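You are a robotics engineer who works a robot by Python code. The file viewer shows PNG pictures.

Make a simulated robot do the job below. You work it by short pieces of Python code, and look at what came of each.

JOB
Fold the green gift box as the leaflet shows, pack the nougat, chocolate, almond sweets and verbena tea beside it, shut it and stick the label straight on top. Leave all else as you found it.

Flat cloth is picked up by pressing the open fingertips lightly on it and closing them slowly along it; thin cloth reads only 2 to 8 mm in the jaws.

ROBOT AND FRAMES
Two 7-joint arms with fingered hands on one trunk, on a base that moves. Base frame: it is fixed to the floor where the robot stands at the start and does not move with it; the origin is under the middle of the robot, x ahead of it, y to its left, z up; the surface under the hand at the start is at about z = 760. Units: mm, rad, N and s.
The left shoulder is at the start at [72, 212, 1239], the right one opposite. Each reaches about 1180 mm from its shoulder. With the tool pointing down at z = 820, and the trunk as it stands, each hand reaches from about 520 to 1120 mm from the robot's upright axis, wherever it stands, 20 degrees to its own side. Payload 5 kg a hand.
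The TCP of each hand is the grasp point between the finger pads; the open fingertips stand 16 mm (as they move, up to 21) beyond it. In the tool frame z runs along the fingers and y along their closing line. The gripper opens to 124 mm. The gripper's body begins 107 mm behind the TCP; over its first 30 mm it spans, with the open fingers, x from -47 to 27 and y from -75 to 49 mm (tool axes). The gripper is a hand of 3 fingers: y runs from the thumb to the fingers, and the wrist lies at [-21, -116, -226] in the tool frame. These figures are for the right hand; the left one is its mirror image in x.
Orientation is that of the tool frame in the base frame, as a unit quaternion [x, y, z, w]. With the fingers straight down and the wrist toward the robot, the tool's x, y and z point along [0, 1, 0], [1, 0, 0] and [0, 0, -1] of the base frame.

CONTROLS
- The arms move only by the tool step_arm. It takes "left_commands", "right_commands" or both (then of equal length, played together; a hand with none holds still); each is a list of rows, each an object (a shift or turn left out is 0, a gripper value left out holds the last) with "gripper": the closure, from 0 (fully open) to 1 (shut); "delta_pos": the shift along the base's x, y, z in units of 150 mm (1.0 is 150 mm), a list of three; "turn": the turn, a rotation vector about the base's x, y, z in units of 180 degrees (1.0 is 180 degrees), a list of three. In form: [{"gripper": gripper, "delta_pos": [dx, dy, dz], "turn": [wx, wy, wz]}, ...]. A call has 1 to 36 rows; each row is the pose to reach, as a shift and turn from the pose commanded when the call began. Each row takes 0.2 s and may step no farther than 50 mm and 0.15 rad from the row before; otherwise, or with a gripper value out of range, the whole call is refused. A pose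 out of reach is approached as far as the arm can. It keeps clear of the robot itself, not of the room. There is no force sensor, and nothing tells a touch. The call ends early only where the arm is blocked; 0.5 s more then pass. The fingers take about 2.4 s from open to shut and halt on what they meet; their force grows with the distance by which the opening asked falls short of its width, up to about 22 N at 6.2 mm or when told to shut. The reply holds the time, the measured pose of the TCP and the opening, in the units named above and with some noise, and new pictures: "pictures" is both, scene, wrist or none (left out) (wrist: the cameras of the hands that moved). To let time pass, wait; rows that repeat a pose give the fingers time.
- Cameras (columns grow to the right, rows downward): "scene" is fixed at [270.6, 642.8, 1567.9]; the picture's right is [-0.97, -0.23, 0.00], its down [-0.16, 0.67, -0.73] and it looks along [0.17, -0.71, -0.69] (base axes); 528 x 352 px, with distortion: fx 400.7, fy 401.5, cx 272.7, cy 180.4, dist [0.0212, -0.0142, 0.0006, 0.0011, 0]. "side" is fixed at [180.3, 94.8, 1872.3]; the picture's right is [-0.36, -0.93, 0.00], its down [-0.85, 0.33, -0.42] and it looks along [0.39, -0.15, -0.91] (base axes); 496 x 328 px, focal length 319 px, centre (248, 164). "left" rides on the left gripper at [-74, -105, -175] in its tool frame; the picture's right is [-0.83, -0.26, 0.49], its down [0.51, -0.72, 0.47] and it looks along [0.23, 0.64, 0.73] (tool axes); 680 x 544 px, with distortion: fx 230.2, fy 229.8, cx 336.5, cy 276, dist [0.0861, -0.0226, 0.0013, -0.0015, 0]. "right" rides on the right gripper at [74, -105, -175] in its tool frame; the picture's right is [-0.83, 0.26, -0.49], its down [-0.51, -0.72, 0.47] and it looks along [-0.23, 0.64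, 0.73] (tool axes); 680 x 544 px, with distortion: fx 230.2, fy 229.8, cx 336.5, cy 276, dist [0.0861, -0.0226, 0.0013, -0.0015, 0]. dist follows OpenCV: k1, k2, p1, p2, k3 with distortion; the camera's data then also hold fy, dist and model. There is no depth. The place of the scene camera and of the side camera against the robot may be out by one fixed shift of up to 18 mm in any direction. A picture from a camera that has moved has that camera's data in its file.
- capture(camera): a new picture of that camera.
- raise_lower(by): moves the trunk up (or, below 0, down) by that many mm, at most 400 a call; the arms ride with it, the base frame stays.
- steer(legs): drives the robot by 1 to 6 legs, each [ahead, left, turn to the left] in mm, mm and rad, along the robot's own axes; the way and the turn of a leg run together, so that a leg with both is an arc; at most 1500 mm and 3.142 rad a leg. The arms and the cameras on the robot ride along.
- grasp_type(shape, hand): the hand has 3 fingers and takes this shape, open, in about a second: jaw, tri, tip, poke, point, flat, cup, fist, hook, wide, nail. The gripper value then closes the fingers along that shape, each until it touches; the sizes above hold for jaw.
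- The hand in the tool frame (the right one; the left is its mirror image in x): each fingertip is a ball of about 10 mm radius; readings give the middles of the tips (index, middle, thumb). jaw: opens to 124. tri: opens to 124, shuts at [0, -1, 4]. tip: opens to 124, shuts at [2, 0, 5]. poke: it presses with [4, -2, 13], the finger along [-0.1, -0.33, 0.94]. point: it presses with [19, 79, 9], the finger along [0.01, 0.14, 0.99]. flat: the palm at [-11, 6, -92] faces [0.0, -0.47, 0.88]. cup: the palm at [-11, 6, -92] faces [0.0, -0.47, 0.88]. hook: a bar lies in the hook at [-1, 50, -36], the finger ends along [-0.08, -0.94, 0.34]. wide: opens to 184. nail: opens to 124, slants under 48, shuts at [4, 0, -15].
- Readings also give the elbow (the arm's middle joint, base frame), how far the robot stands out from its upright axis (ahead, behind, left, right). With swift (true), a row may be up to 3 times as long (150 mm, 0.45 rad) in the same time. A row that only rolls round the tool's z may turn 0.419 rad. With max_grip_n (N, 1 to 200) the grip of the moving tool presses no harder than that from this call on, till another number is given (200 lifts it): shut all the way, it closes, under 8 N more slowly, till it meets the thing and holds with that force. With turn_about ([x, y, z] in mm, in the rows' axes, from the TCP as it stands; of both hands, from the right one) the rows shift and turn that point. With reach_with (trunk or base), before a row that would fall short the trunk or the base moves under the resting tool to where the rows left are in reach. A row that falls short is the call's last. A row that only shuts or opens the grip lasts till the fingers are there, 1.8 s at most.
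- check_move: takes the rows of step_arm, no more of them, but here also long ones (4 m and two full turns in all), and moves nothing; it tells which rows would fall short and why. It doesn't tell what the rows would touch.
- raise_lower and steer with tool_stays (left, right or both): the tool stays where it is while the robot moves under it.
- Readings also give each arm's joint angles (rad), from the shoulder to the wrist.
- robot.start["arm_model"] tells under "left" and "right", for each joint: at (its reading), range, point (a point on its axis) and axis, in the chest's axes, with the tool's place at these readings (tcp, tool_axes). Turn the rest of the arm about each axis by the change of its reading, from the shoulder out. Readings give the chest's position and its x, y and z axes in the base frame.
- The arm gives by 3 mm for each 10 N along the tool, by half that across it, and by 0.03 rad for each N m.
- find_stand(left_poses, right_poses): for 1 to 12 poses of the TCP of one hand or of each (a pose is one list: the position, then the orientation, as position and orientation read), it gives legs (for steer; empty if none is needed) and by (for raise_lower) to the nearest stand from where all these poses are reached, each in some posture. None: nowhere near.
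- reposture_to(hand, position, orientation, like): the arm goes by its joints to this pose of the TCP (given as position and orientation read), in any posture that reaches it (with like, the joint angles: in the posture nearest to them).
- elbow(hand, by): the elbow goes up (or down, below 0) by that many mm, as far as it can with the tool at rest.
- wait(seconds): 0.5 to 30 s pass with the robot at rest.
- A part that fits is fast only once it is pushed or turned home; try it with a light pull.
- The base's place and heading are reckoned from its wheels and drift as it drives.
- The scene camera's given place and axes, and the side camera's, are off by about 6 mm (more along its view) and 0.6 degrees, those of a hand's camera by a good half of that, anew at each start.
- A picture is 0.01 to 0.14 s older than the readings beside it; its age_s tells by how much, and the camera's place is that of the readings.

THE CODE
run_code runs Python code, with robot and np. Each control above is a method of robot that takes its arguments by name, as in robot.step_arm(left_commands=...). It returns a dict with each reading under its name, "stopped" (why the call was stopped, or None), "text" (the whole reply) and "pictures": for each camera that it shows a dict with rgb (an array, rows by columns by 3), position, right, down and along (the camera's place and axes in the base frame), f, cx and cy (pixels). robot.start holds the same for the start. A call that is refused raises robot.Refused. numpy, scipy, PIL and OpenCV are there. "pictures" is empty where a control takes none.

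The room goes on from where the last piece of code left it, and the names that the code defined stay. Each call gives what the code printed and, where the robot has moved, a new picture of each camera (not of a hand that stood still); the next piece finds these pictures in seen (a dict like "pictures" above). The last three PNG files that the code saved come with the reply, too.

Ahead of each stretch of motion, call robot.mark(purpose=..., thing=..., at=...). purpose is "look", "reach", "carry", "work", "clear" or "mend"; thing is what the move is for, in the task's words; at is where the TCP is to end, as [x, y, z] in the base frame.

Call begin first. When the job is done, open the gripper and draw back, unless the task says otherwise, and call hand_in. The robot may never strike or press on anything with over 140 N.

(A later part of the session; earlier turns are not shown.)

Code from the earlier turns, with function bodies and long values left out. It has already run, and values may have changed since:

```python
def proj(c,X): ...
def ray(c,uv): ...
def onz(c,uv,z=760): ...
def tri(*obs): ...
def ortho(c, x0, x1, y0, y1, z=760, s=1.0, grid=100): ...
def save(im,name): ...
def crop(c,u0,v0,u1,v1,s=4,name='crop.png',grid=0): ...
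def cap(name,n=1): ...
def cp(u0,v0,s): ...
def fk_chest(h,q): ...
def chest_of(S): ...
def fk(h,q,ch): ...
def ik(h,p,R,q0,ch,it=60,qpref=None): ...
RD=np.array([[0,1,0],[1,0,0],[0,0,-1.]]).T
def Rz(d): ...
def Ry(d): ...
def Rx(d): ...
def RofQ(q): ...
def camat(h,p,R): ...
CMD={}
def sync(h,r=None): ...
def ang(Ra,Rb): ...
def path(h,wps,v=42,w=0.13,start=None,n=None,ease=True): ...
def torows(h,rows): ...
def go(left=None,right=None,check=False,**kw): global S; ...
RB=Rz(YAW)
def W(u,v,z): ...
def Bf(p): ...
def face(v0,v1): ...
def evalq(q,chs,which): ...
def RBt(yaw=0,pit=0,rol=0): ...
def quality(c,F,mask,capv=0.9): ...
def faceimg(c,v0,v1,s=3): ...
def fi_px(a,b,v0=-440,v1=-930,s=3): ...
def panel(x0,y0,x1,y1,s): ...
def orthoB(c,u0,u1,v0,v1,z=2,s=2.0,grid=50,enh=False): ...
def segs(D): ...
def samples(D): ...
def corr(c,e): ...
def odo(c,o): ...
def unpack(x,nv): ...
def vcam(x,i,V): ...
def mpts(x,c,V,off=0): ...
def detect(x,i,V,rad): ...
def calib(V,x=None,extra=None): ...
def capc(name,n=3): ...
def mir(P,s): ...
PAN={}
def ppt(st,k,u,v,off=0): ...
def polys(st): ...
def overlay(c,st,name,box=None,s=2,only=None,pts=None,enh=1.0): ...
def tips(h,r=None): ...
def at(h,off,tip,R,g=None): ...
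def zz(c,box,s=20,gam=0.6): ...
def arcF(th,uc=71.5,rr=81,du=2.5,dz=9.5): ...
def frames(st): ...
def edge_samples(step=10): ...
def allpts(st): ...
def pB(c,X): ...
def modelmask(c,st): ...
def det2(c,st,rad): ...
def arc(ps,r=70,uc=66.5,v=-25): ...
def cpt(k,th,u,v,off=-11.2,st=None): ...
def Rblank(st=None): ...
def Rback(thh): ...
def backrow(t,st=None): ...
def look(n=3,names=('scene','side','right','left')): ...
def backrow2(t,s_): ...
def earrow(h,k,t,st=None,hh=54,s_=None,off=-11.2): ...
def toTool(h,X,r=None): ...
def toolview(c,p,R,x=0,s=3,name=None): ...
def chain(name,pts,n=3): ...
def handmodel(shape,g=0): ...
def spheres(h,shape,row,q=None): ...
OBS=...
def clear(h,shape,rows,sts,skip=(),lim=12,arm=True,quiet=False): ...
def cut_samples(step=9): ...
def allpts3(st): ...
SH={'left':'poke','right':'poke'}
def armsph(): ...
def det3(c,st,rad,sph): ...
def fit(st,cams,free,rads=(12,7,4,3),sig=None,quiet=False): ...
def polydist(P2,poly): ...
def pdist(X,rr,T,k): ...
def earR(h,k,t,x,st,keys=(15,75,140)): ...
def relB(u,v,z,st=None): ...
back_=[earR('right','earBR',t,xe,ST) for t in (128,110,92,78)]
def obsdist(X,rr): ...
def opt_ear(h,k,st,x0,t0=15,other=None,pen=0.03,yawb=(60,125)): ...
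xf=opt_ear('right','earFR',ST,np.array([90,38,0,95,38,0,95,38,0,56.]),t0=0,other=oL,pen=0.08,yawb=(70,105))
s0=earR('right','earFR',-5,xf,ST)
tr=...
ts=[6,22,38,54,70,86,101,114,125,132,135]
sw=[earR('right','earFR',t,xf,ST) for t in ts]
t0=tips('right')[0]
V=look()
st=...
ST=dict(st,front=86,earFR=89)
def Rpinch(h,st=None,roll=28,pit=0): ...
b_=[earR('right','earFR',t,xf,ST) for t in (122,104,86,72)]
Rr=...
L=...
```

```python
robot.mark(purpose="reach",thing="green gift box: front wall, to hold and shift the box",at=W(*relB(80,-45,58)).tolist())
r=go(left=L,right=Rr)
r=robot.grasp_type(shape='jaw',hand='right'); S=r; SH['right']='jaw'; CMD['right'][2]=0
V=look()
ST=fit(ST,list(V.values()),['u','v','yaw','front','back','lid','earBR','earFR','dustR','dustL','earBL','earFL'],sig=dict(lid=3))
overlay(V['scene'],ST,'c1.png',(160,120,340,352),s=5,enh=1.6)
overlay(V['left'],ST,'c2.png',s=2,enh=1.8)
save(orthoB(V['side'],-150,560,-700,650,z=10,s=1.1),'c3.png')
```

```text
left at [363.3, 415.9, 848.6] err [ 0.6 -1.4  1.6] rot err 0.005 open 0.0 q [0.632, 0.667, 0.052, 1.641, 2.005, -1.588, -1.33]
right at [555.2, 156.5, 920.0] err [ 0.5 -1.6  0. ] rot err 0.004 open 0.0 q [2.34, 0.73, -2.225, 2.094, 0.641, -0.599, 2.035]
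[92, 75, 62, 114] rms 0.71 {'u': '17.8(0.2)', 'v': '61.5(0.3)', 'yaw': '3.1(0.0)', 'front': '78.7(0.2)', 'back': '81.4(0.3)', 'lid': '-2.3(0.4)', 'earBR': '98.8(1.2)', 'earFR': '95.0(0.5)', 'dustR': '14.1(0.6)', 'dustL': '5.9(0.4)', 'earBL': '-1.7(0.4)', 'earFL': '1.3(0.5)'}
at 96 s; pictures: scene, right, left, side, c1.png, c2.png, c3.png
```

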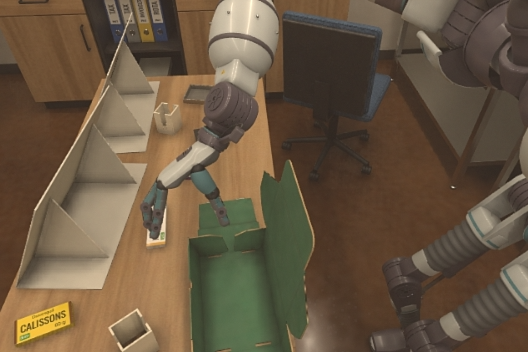

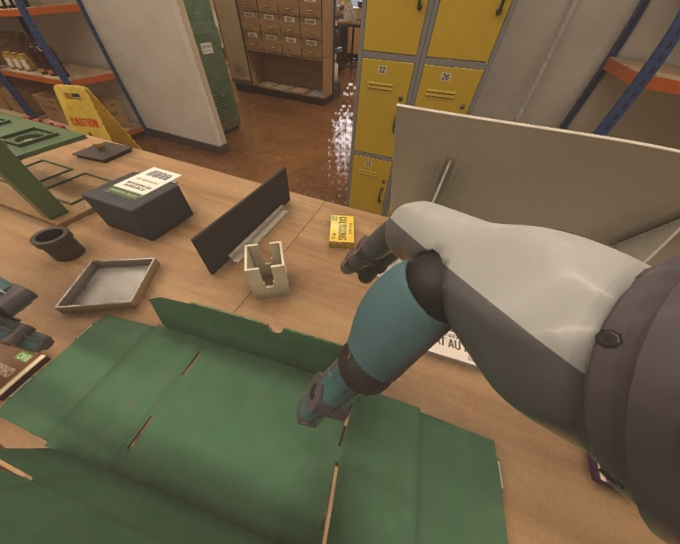

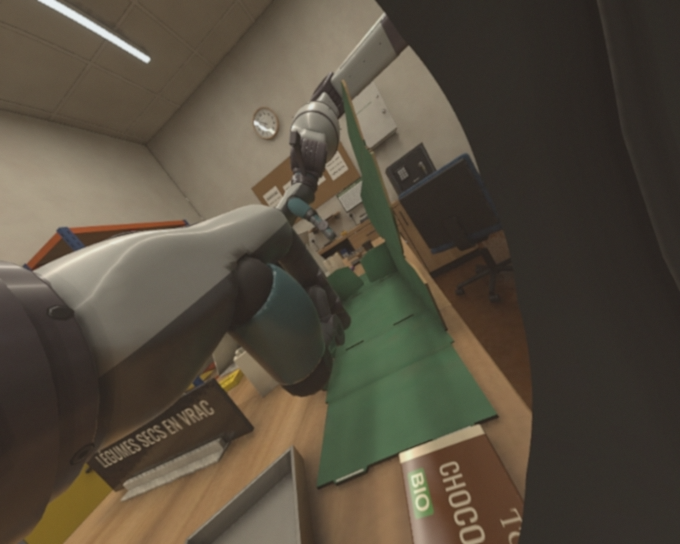

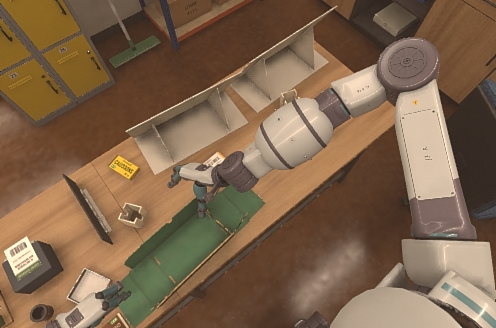

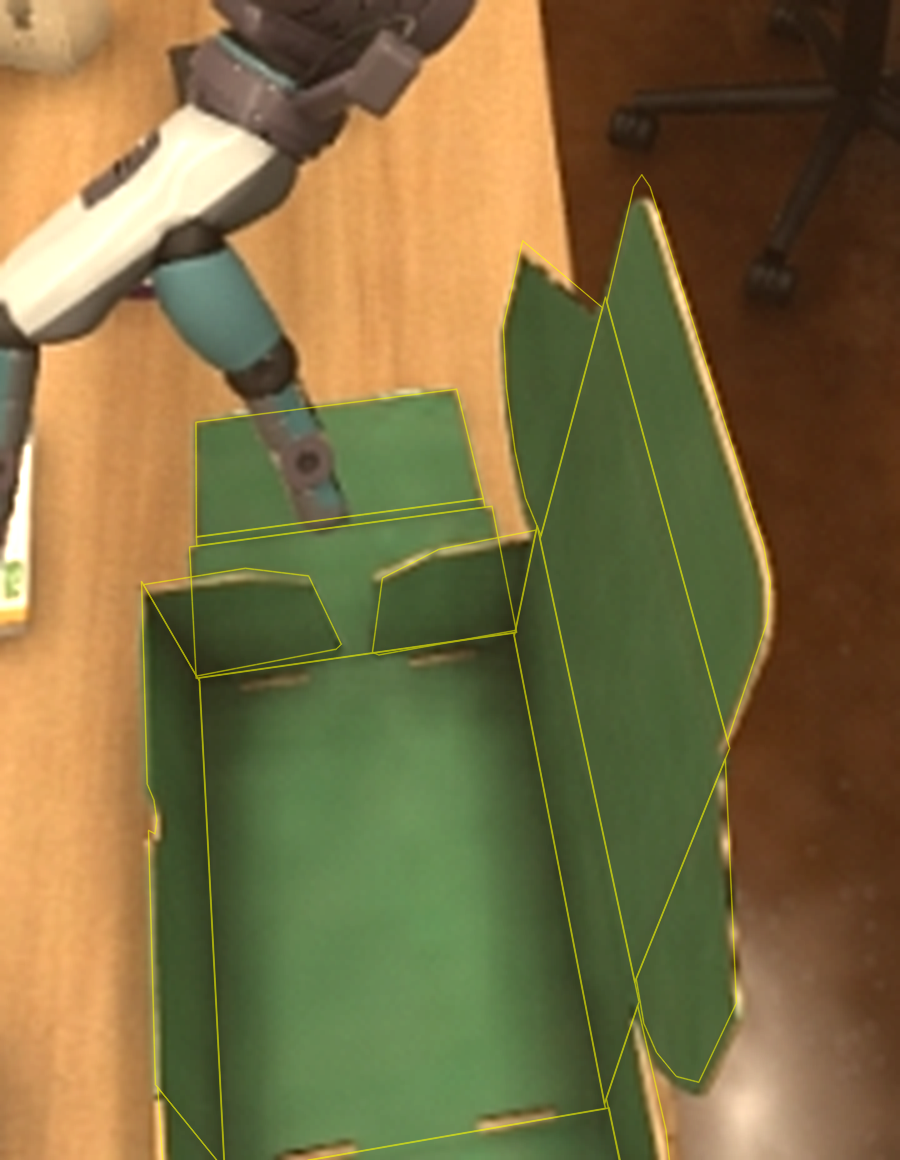

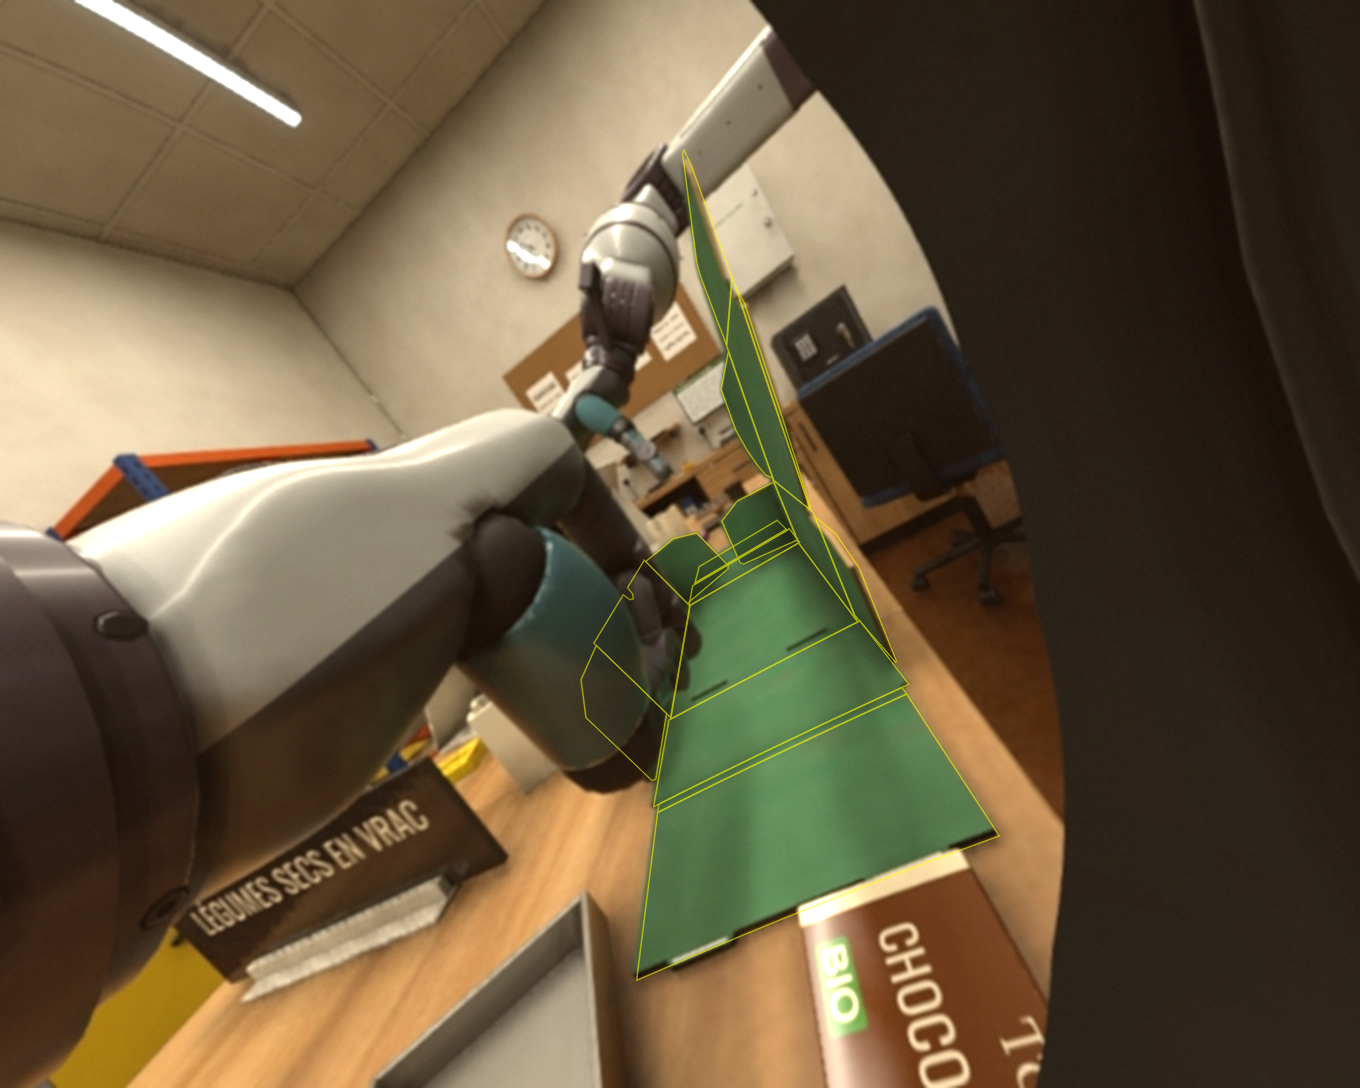

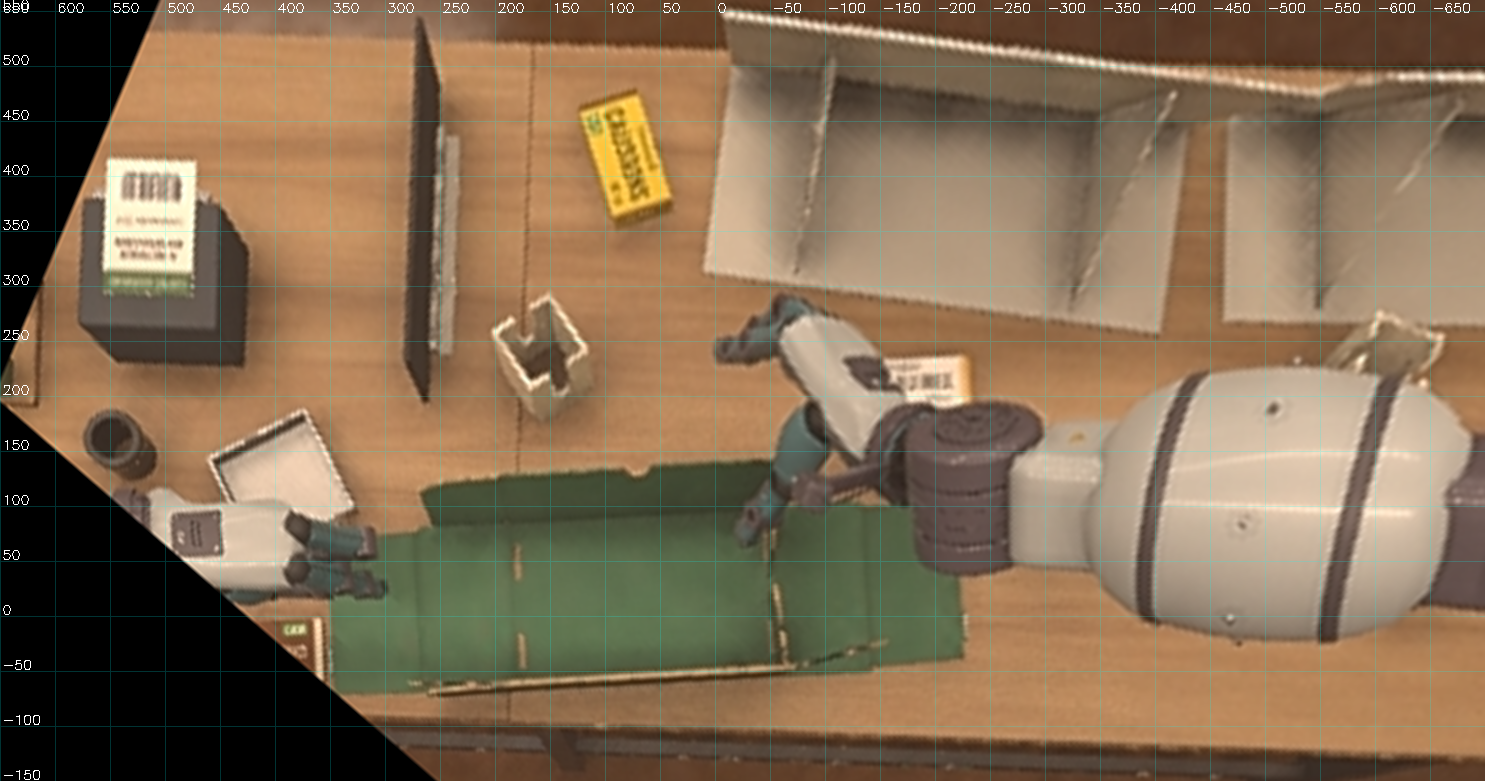

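```python
import inspect
print(ST); print(OBS); print(PAN)
cams=look(2)
print(cams.keys())
for k in ['scene','side','right']:
    from PIL import Image
    Image.fromarray(np.clip(cams[k]['rgb'],0,255).astype(np.uint8)).resize((cams[k]['rgb'].shape[1]*2,cams[k]['rgb'].shape[0]*2),Image.BICUBIC).save(f'/tmp/{k}.png')
```

```text
{'base': 0.0, 'front': 78.70995210139634, 'back': 81.41761849483444, 'lid': -2.291736109255674, 'tuck': 2.007473007514889, 'earFL': 1.2673136554604991, 'earBL': -1.6794047228685962, 'sideL': 0.0, 'topL': 0.0, 'inL': 0.0, 'dustL': 5.897582632919372, 'earFR': 95.04313369711619, 'earBR': 98.7732040928401, 'sideR': 0.0, 'topR': 0.0, 'inR': 0.0, 'dustR': 14.145552551539101, 'u': 17.783890974888255, 'v': 61.47834717026325, 'yaw': 3.1481968798514113, 'pitch': 0, 'z': 0, 'roll': 0}
{'holder': (213, 165, 40, 36, 30, 86), 'sign': (345, 262, -2, 150, 22, 100), 'disp': (325, 490, -2, 62, 62, 105), 'cup': (135, 535, 0, 27, 27, 55), 'rack': (250, 790, -2, 75, 150, 330), 'easel': (400, -205, -6, 105, 210, 275), 'easel2': (365, -686, -2, 100, 210, 275), 'holder2': (240, -585, 20, 36, 36, 86), 'knob': (85, -520, 20, 52, 52, 25), 'cup2': (20, -610, 0, 27, 27, 55), 'nougat': (213, -165, 2, 22, 72, 22), 'verbena': (147, -391, -3, 30, 48, 22), 'choc': (-42, 420, -3, 40, 80, 12), 'calis': (423, 78, 18, 50, 30, 20), 'tray': (107, 405, 25, 52, 52, 25)}
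{'base': (None, None, None, [(76.5, 120), (76.5, -120), (-76.5, -120), (-76.5, 120)]), 'front': ('base', (76.5, 0), (0, -1), [(76.5, 118), (158, 118), (158, 11), (150, 8), (147, 0), (150, -8), (158, -11), (158, -118), (76.5, -118)]), 'back': ('base', (-76.5, 0), (0, 1), [(-76.5, 118), (-158.5, 118), (-158.5, -118), (-76.5, -118)]), 'lid': ('back', (-158.5, 0), (0, 1), [(-158.5, 110), (-310, 110), (-310, -110), (-158.5, -110)]), 'tuck': ('lid', (-310, 0), (0, 1), [(-310, 107), (-372, 106), (-383, 100), (-387, 88), (-387, -88), (-383, -100), (-372, -106), (-310, -107)]), 'earFL': ('front', (0, 118), (1, 0), [(81, 118), (155.5, 118), (153, 165), (139, 190.4), (84, 190.4), (81, 187)]), 'earBL': ('back', (0, 118), (1, 0), [(-81, 118), (-155.5, 118), (-153, 165), (-139, 190.4), (-84, 190.4), (-81, 187)]), 'sideL': ('base', (0, 120), (1, 0), [(78, 120), (78, 202), (-78, 202), (-78, 120)]), 'topL': ('sideL', (0, 202), (1, 0), [(74.3, 202), (74.3, 208), (-74.3, 208), (-74.3, 202)]), 'inL': ('topL', (0, 208), (1, 0), [(74.3, 208), (71.2, 288.5), (-71.2, 288.5), (-74.3, 208)]), 'dustL': ('lid', (0, 110), (1, 0), [(-161, 110), (-165, 130), (-178, 148), (-200, 168), (-226, 183), (-278, 183), (-304, 110)]), 'earFR': ('front', (0, -118), (-1, 0), [(81, -118), (155.5, -118), (153, -165), (139, -190.4), (84, -190.4), (81, -187)]), 'earBR': ('back', (0, -118), (-1, 0), [(-81, -118), (-155.5, -118), (-153, -165), (-139, -190.4), (-84, -190.4), (-81, -187)]), 'sideR': ('base', (0, -120), (-1, 0), [(78, -120), (78, -202), (-78, -202), (-78, -120)]), 'topR': ('sideR', (0, -202), (-1, 0), [(74.3, -202), (74.3, -208), (-74.3, -208), (-74.3, -202)]), 'inR': ('topR', (0, -208), (-1, 0), [(74.3, -208), (71.2, -288.5), (-71.2, -288.5), (-74.3, -208)]), 'dustR': ('lid', (0, -110), (-1, 0), [(-161, -110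), (-165, -130), (-178, -148), (-200, -168), (-226, -183), (-278, -183), (-304, -110)])}
dict_keys(['scene', 'side', 'right', 'left'])
at 99 s; pictures: scene.png, side.png, right.png
```

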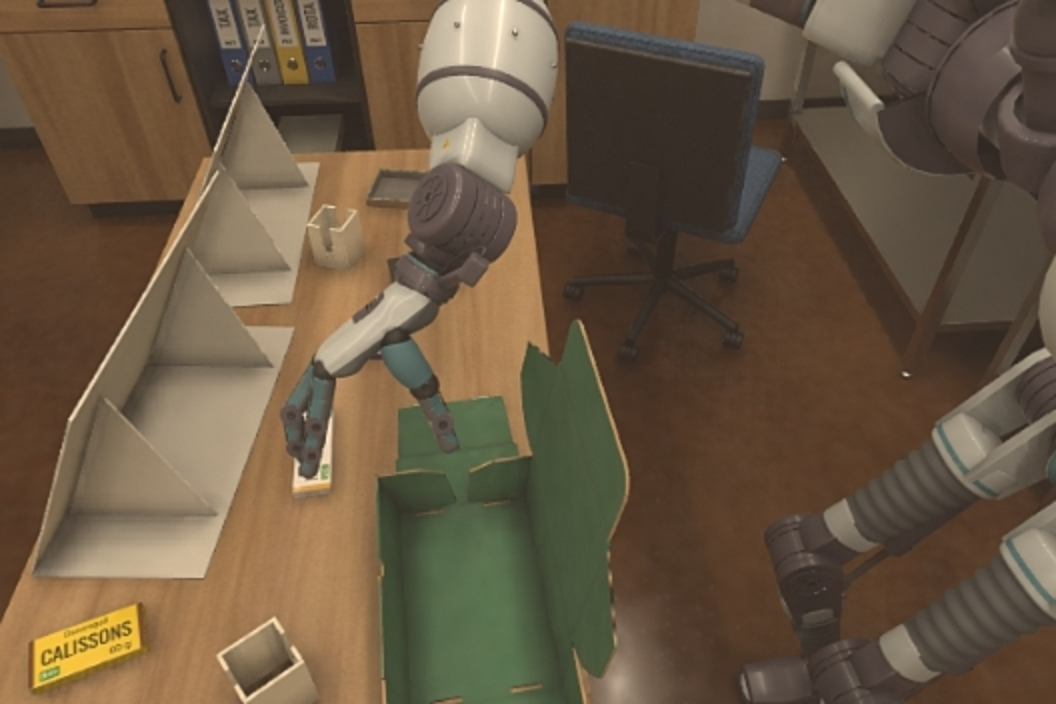

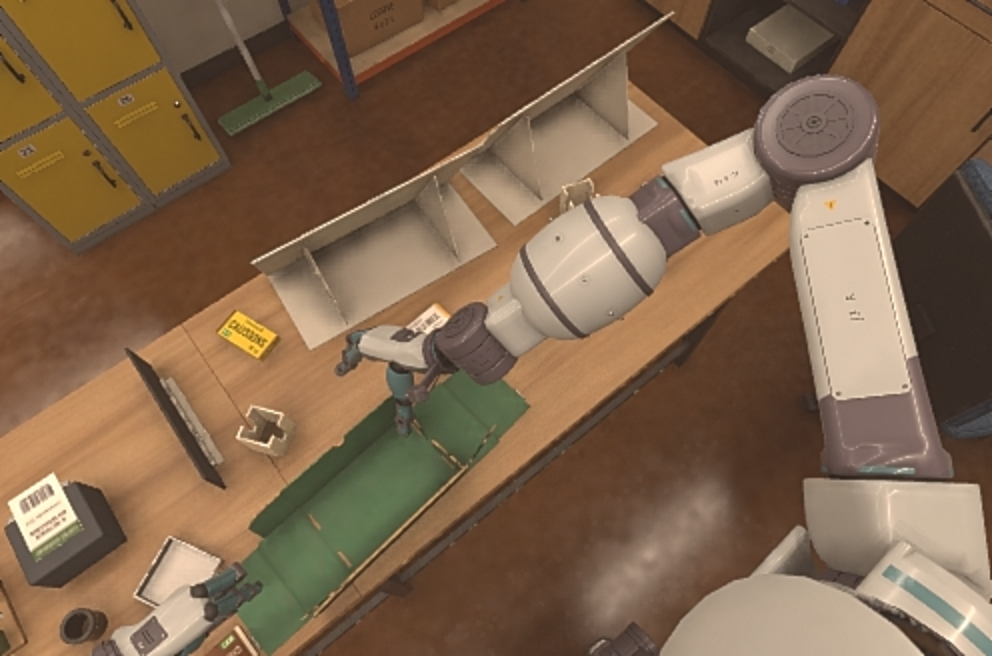

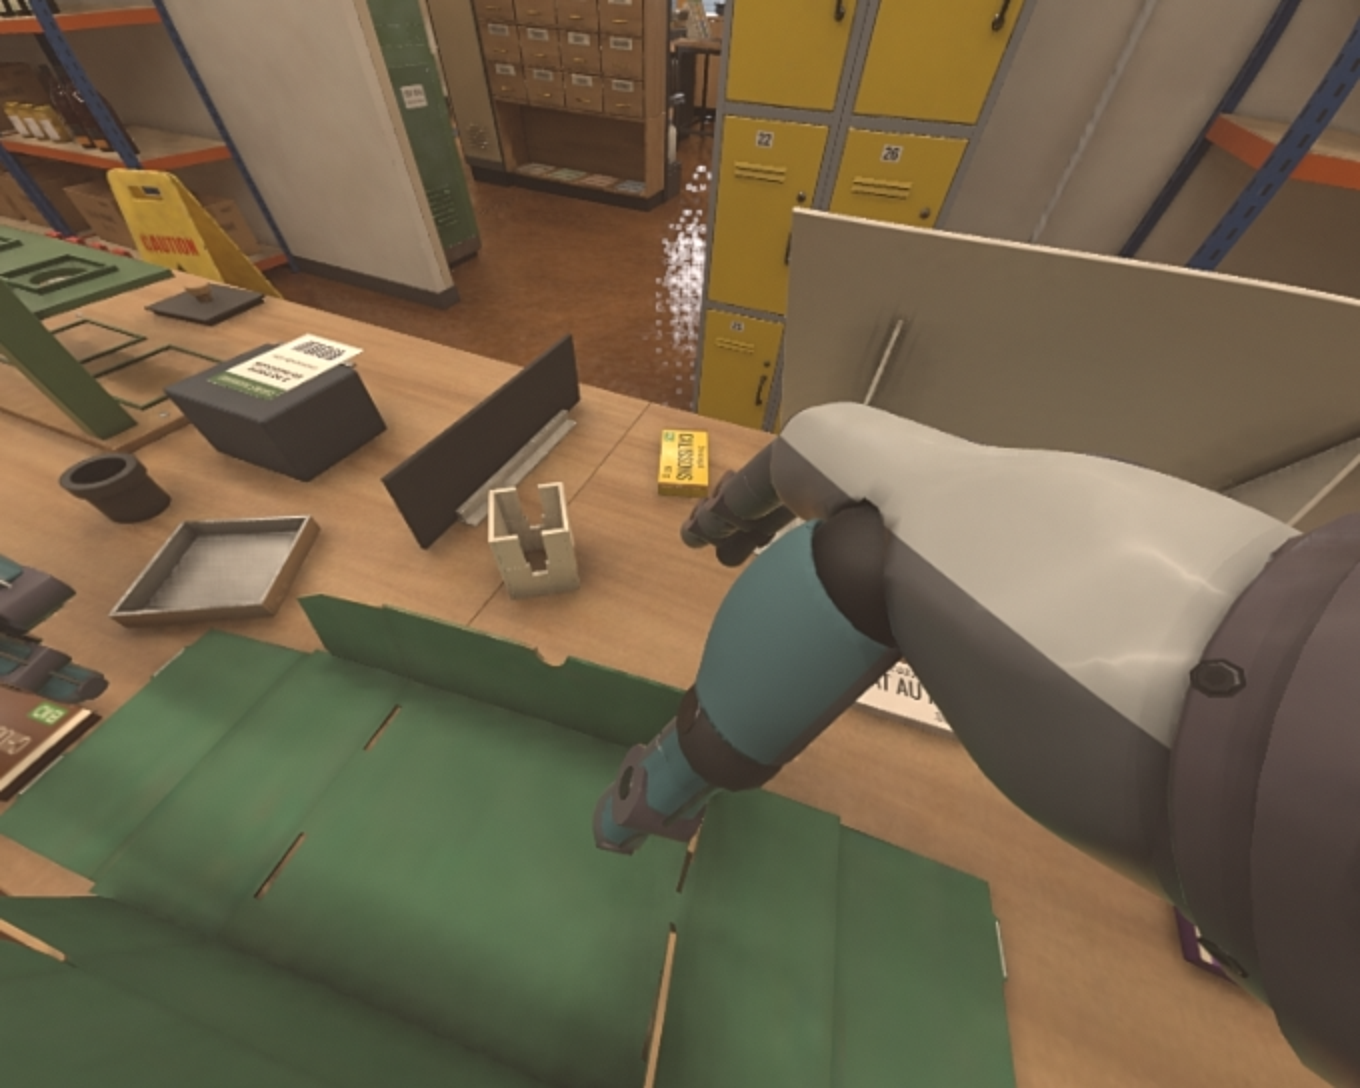

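```python
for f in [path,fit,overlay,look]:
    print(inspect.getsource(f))
st=fit(ST,cams,['u','v','yaw','front','back','lid','earFR','earBR','earFL','earBL','dustL','dustR','tuck'])
overlay(cams['right'],st,'/tmp/a.png'); overlay(cams['left'],st,'/tmp/b.png'); overlay(cams['scene'],st,'/tmp/c.png')
```

```text
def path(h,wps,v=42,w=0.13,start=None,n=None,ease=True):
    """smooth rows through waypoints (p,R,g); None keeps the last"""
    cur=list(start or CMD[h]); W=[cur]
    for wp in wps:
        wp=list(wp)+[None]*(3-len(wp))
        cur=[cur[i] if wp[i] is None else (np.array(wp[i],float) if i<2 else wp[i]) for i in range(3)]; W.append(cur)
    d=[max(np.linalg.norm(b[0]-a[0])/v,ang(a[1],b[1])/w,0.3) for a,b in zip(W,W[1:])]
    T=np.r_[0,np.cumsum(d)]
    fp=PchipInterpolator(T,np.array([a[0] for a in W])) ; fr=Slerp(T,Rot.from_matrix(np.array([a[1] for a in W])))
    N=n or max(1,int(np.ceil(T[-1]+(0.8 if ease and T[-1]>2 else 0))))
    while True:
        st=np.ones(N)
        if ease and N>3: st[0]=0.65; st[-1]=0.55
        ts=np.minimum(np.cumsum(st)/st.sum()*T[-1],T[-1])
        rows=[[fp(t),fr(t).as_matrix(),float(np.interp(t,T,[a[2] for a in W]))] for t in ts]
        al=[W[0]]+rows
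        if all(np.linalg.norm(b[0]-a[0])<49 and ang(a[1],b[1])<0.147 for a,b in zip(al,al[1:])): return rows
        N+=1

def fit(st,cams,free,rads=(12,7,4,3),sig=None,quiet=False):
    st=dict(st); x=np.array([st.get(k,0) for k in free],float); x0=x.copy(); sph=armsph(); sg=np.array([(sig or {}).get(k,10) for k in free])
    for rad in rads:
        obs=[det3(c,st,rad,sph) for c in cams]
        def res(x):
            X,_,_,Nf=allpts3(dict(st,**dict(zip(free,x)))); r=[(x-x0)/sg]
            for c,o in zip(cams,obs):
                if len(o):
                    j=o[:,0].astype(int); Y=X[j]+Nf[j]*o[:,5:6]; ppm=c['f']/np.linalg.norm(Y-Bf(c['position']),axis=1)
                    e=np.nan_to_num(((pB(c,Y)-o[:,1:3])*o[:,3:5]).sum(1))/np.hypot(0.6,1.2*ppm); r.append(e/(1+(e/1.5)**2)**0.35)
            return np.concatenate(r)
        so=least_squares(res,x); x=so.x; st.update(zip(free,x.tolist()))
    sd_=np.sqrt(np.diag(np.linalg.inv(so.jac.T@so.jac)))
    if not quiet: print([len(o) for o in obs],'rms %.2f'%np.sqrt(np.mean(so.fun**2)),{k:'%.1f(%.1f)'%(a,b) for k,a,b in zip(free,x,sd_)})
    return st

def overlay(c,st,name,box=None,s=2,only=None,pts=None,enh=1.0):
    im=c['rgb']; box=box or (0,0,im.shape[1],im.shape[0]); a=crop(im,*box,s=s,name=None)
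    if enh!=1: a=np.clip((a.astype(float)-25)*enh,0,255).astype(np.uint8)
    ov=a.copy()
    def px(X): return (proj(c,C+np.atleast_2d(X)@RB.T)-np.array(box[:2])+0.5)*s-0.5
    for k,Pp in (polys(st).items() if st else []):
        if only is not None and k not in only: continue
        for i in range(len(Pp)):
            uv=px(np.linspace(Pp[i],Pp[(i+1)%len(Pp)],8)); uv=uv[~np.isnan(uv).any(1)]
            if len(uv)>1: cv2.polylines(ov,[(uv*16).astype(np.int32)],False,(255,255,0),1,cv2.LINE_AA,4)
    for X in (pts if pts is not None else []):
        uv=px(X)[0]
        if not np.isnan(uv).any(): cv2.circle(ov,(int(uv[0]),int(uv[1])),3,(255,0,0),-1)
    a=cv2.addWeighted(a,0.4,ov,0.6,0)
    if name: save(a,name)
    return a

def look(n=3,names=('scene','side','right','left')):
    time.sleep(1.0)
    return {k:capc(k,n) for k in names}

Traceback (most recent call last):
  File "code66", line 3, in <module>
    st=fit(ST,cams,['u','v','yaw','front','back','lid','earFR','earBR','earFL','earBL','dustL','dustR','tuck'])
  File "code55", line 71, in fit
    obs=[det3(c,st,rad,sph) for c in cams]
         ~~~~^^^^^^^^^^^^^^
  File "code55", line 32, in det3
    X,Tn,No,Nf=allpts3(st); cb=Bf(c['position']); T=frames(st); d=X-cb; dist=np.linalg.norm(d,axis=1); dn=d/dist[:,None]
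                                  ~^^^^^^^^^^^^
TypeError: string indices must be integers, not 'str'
at 99 s; pictures: none, as the robot has not moved
```

```python
ALLF=['u','v','yaw','front','back','lid','earFR','earBR','earFL','earBL','dustL','dustR','tuck']
st=fit(ST,list(cams.values()),ALLF)
overlay(cams['right'],st,'/tmp/a.png'); overlay(cams['left'],st,'/tmp/b.png'); overlay(cams['scene'],st,'/tmp/c.png')
```

```text
[92, 81, 59, 117] rms 0.70 {'u': '17.7(0.2)', 'v': '61.6(0.3)', 'yaw': '3.1(0.0)', 'front': '78.6(0.2)', 'back': '82.4(0.3)', 'lid': '-2.5(0.4)', 'earFR': '95.0(0.5)', 'earBR': '98.4(1.1)', 'earFL': '1.4(0.5)', 'earBL': '-2.6(0.4)', 'dustL': '3.9(0.4)', 'dustR': '12.0(0.6)', 'tuck': '-1.5(0.6)'}
at 99 s; pictures: a.png, b.png, c.png
```

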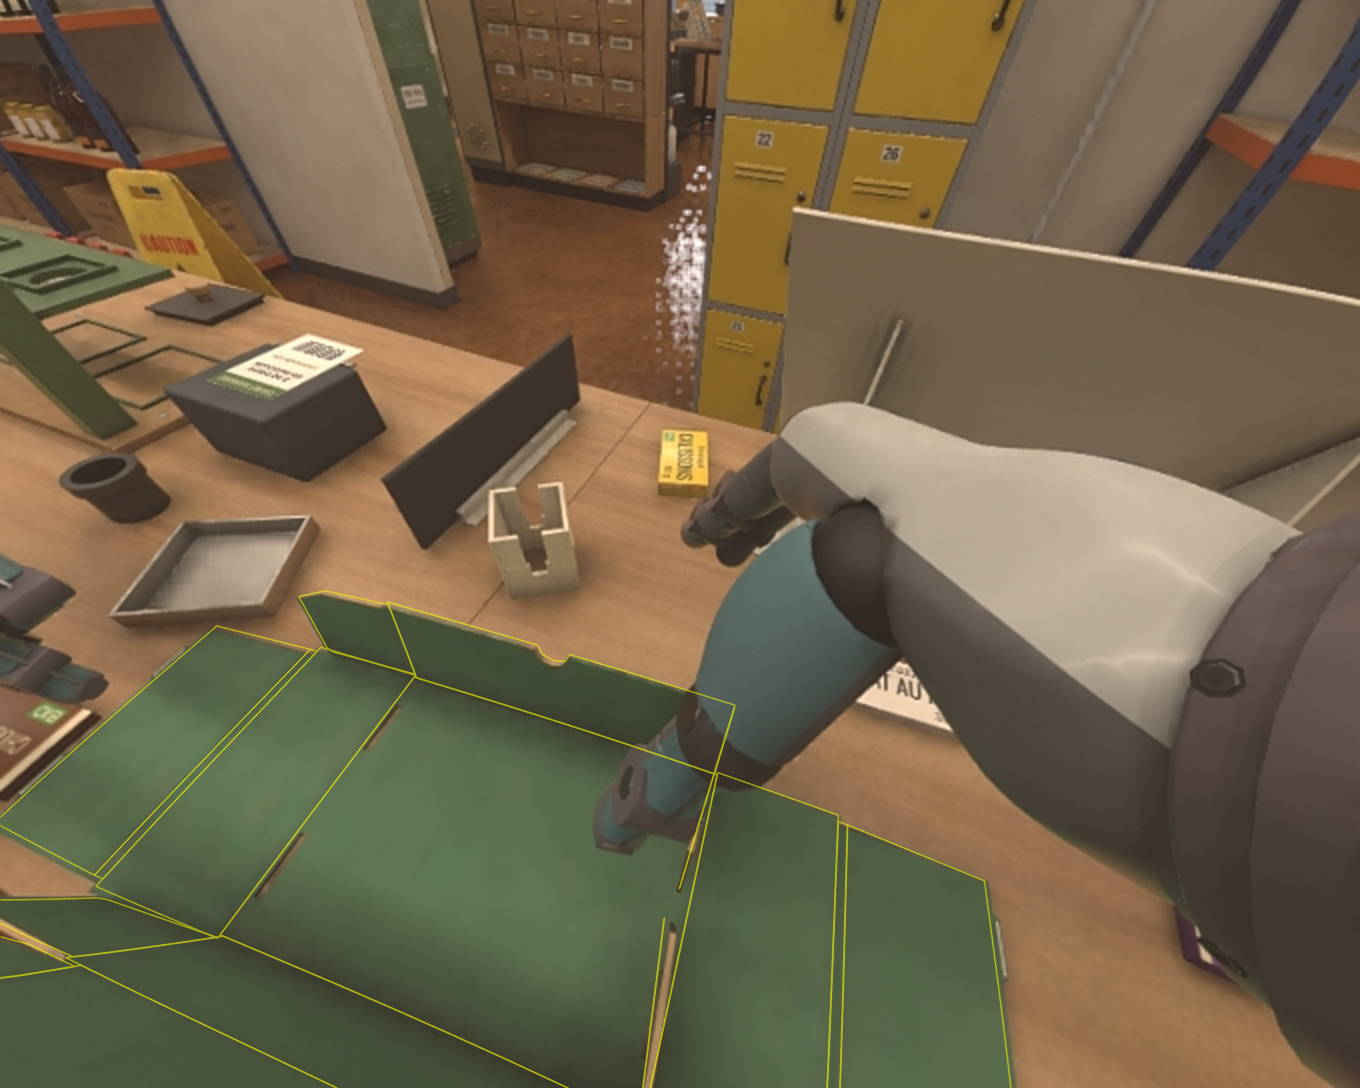

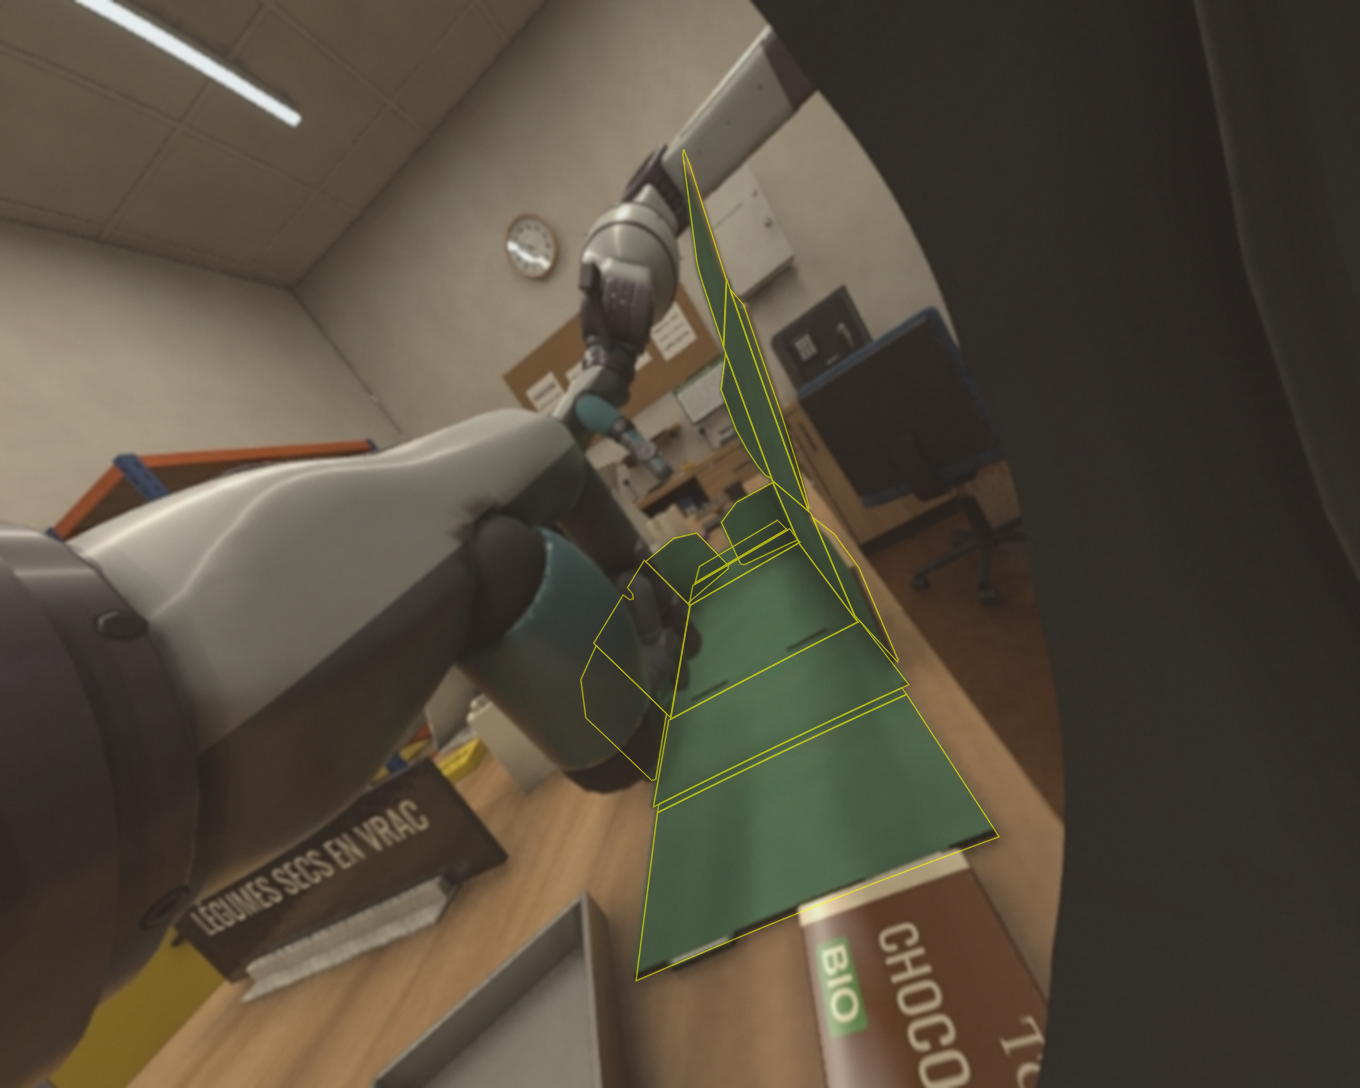

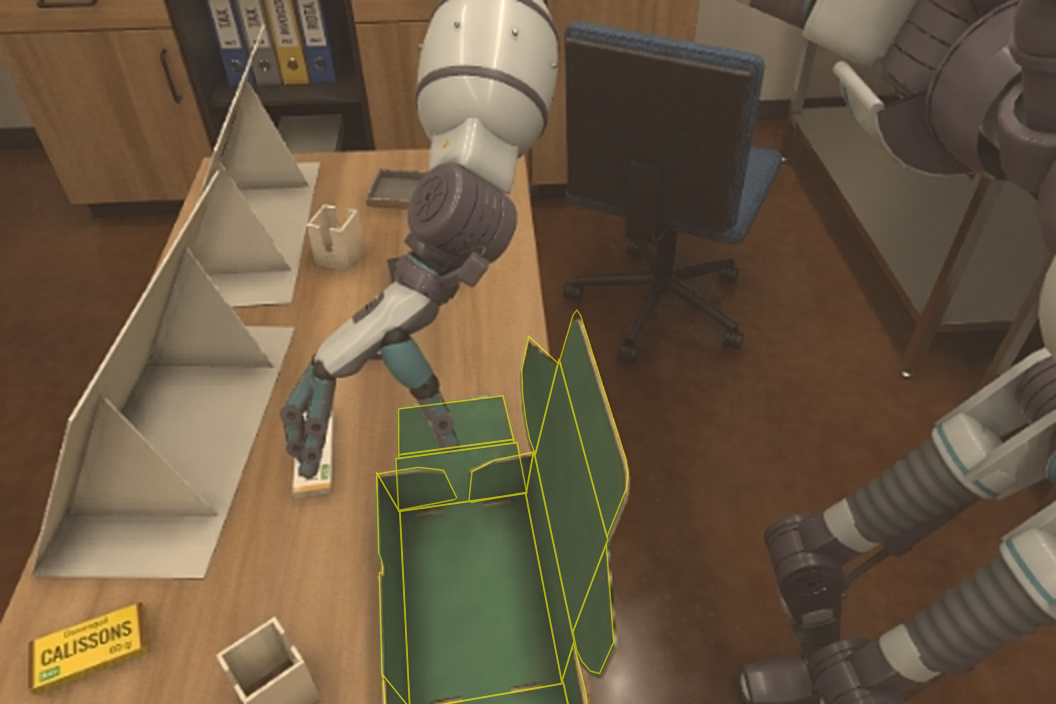

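```python
ST=st
PV=-42; PD=58
def pinch_pose(h,st,g,roll=28,up=0,pv=None,pd=None):
    T=frames(st); Rw=T['front'][0]@Ry(90)   # wall upright -> identity
    pv=(PV if h=='right' else -PV) if pv is None else pv
    R=RB@Rw@Rx(roll if h=='right' else -roll)@RD
    P=ppt(st,'front',76.5+(pd or PD)+up,pv)
    return (W(*P)-R@np.array([0,0,4.]),R,g)
print(frames(dict(ST,front=90,yaw=0))['front'][0]@Ry(90))
r1=path('right',[pinch_pose('right',ST,0.5,up=50),pinch_pose('right',ST,0.6)])
clear('right','jaw',r1,ST,lim=20)
go(right=r1,check=True)
ST2=dict(ST,u=17,v=-25,yaw=0); ST3=dict(ST2,front=89)
r2=path('right',[pinch_pose('right',ST2,1),pinch_pose('right',ST3,1)],start=pinch_pose('right',ST,1))
clear('right','jaw',r2[-1:],ST3,lim=30)
print(len(r1),len(r2))
```

```text
[[1. 0. 0.]
 [0. 1. 0.]
 [0. 0. 1.]]
right []
every row is in reach
right fingertips at the last pose, as now bent (base frame): [[607.0, 231.0, 807.0], [616.0, 211.0, 796.0], [483.0, 170.0, 834.0]]
right [(-1.2, 0, 'ttip', 'front'), (-1.1, 0, 'itip', 'front'), (-1.1, 0, 'mtip', 'front'), (0.9, 0, 'middle', 'front'), (4.8, 0, 'thumb', 'front'), (4.9, 0, 'index', 'front'), (20.7, 0, 'wrist', 'dustR')]
4 5
at 101 s; pictures: scene, side
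```

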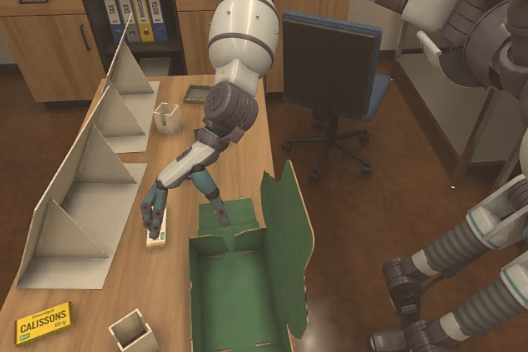

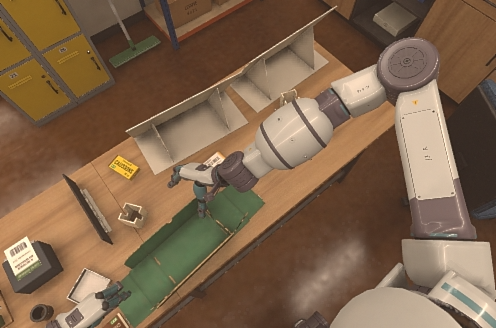

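```python
pp=pinch_pose('right',ST,1)
robot.mark(purpose='reach',thing='front wall of the green gift box',at=pp[0].round().tolist())
r1=path('right',[pinch_pose('right',ST,0.5,up=50),pinch_pose('right',ST,0.68)],n=6)
go(right=r1+[list(pp)])
print(S['right_fingertips'])
cams=look(2); st=fit(ST,list(cams.values()),ALLF)
overlay(cams['right'],st,'/tmp/a.png'); overlay(cams['scene'],st,'/tmp/c.png',box=(130,130,350,352),s=4)
```

```text
right at [550.0, 194.5, 821.2] err [ 1.5 -1.6 -0.3] rot err 0.005 open 0.1 q [2.142, 0.592, -2.183, 1.89, 0.846, -0.552, 1.915]
[[8.6, 5.5, 5.5], [-15.4, 6.7, 3.8], [0.4, -13.5, 3.2]]
[88, 94, 54, 105] rms 0.73 {'u': '17.8(0.2)', 'v': '64.6(0.3)', 'yaw': '3.2(0.1)', 'front': '81.1(0.3)', 'back': '82.8(0.3)', 'lid': '-3.1(0.5)', 'earFR': '95.0(0.7)', 'earBR': '94.6(0.5)', 'earFL': '-0.5(0.4)', 'earBL': '-0.5(0.4)', 'dustL': '3.9(0.4)', 'dustR': '11.0(0.6)', 'tuck': '-1.4(0.6)'}
at 105 s; pictures: scene, right, side, a.png, c.png
```

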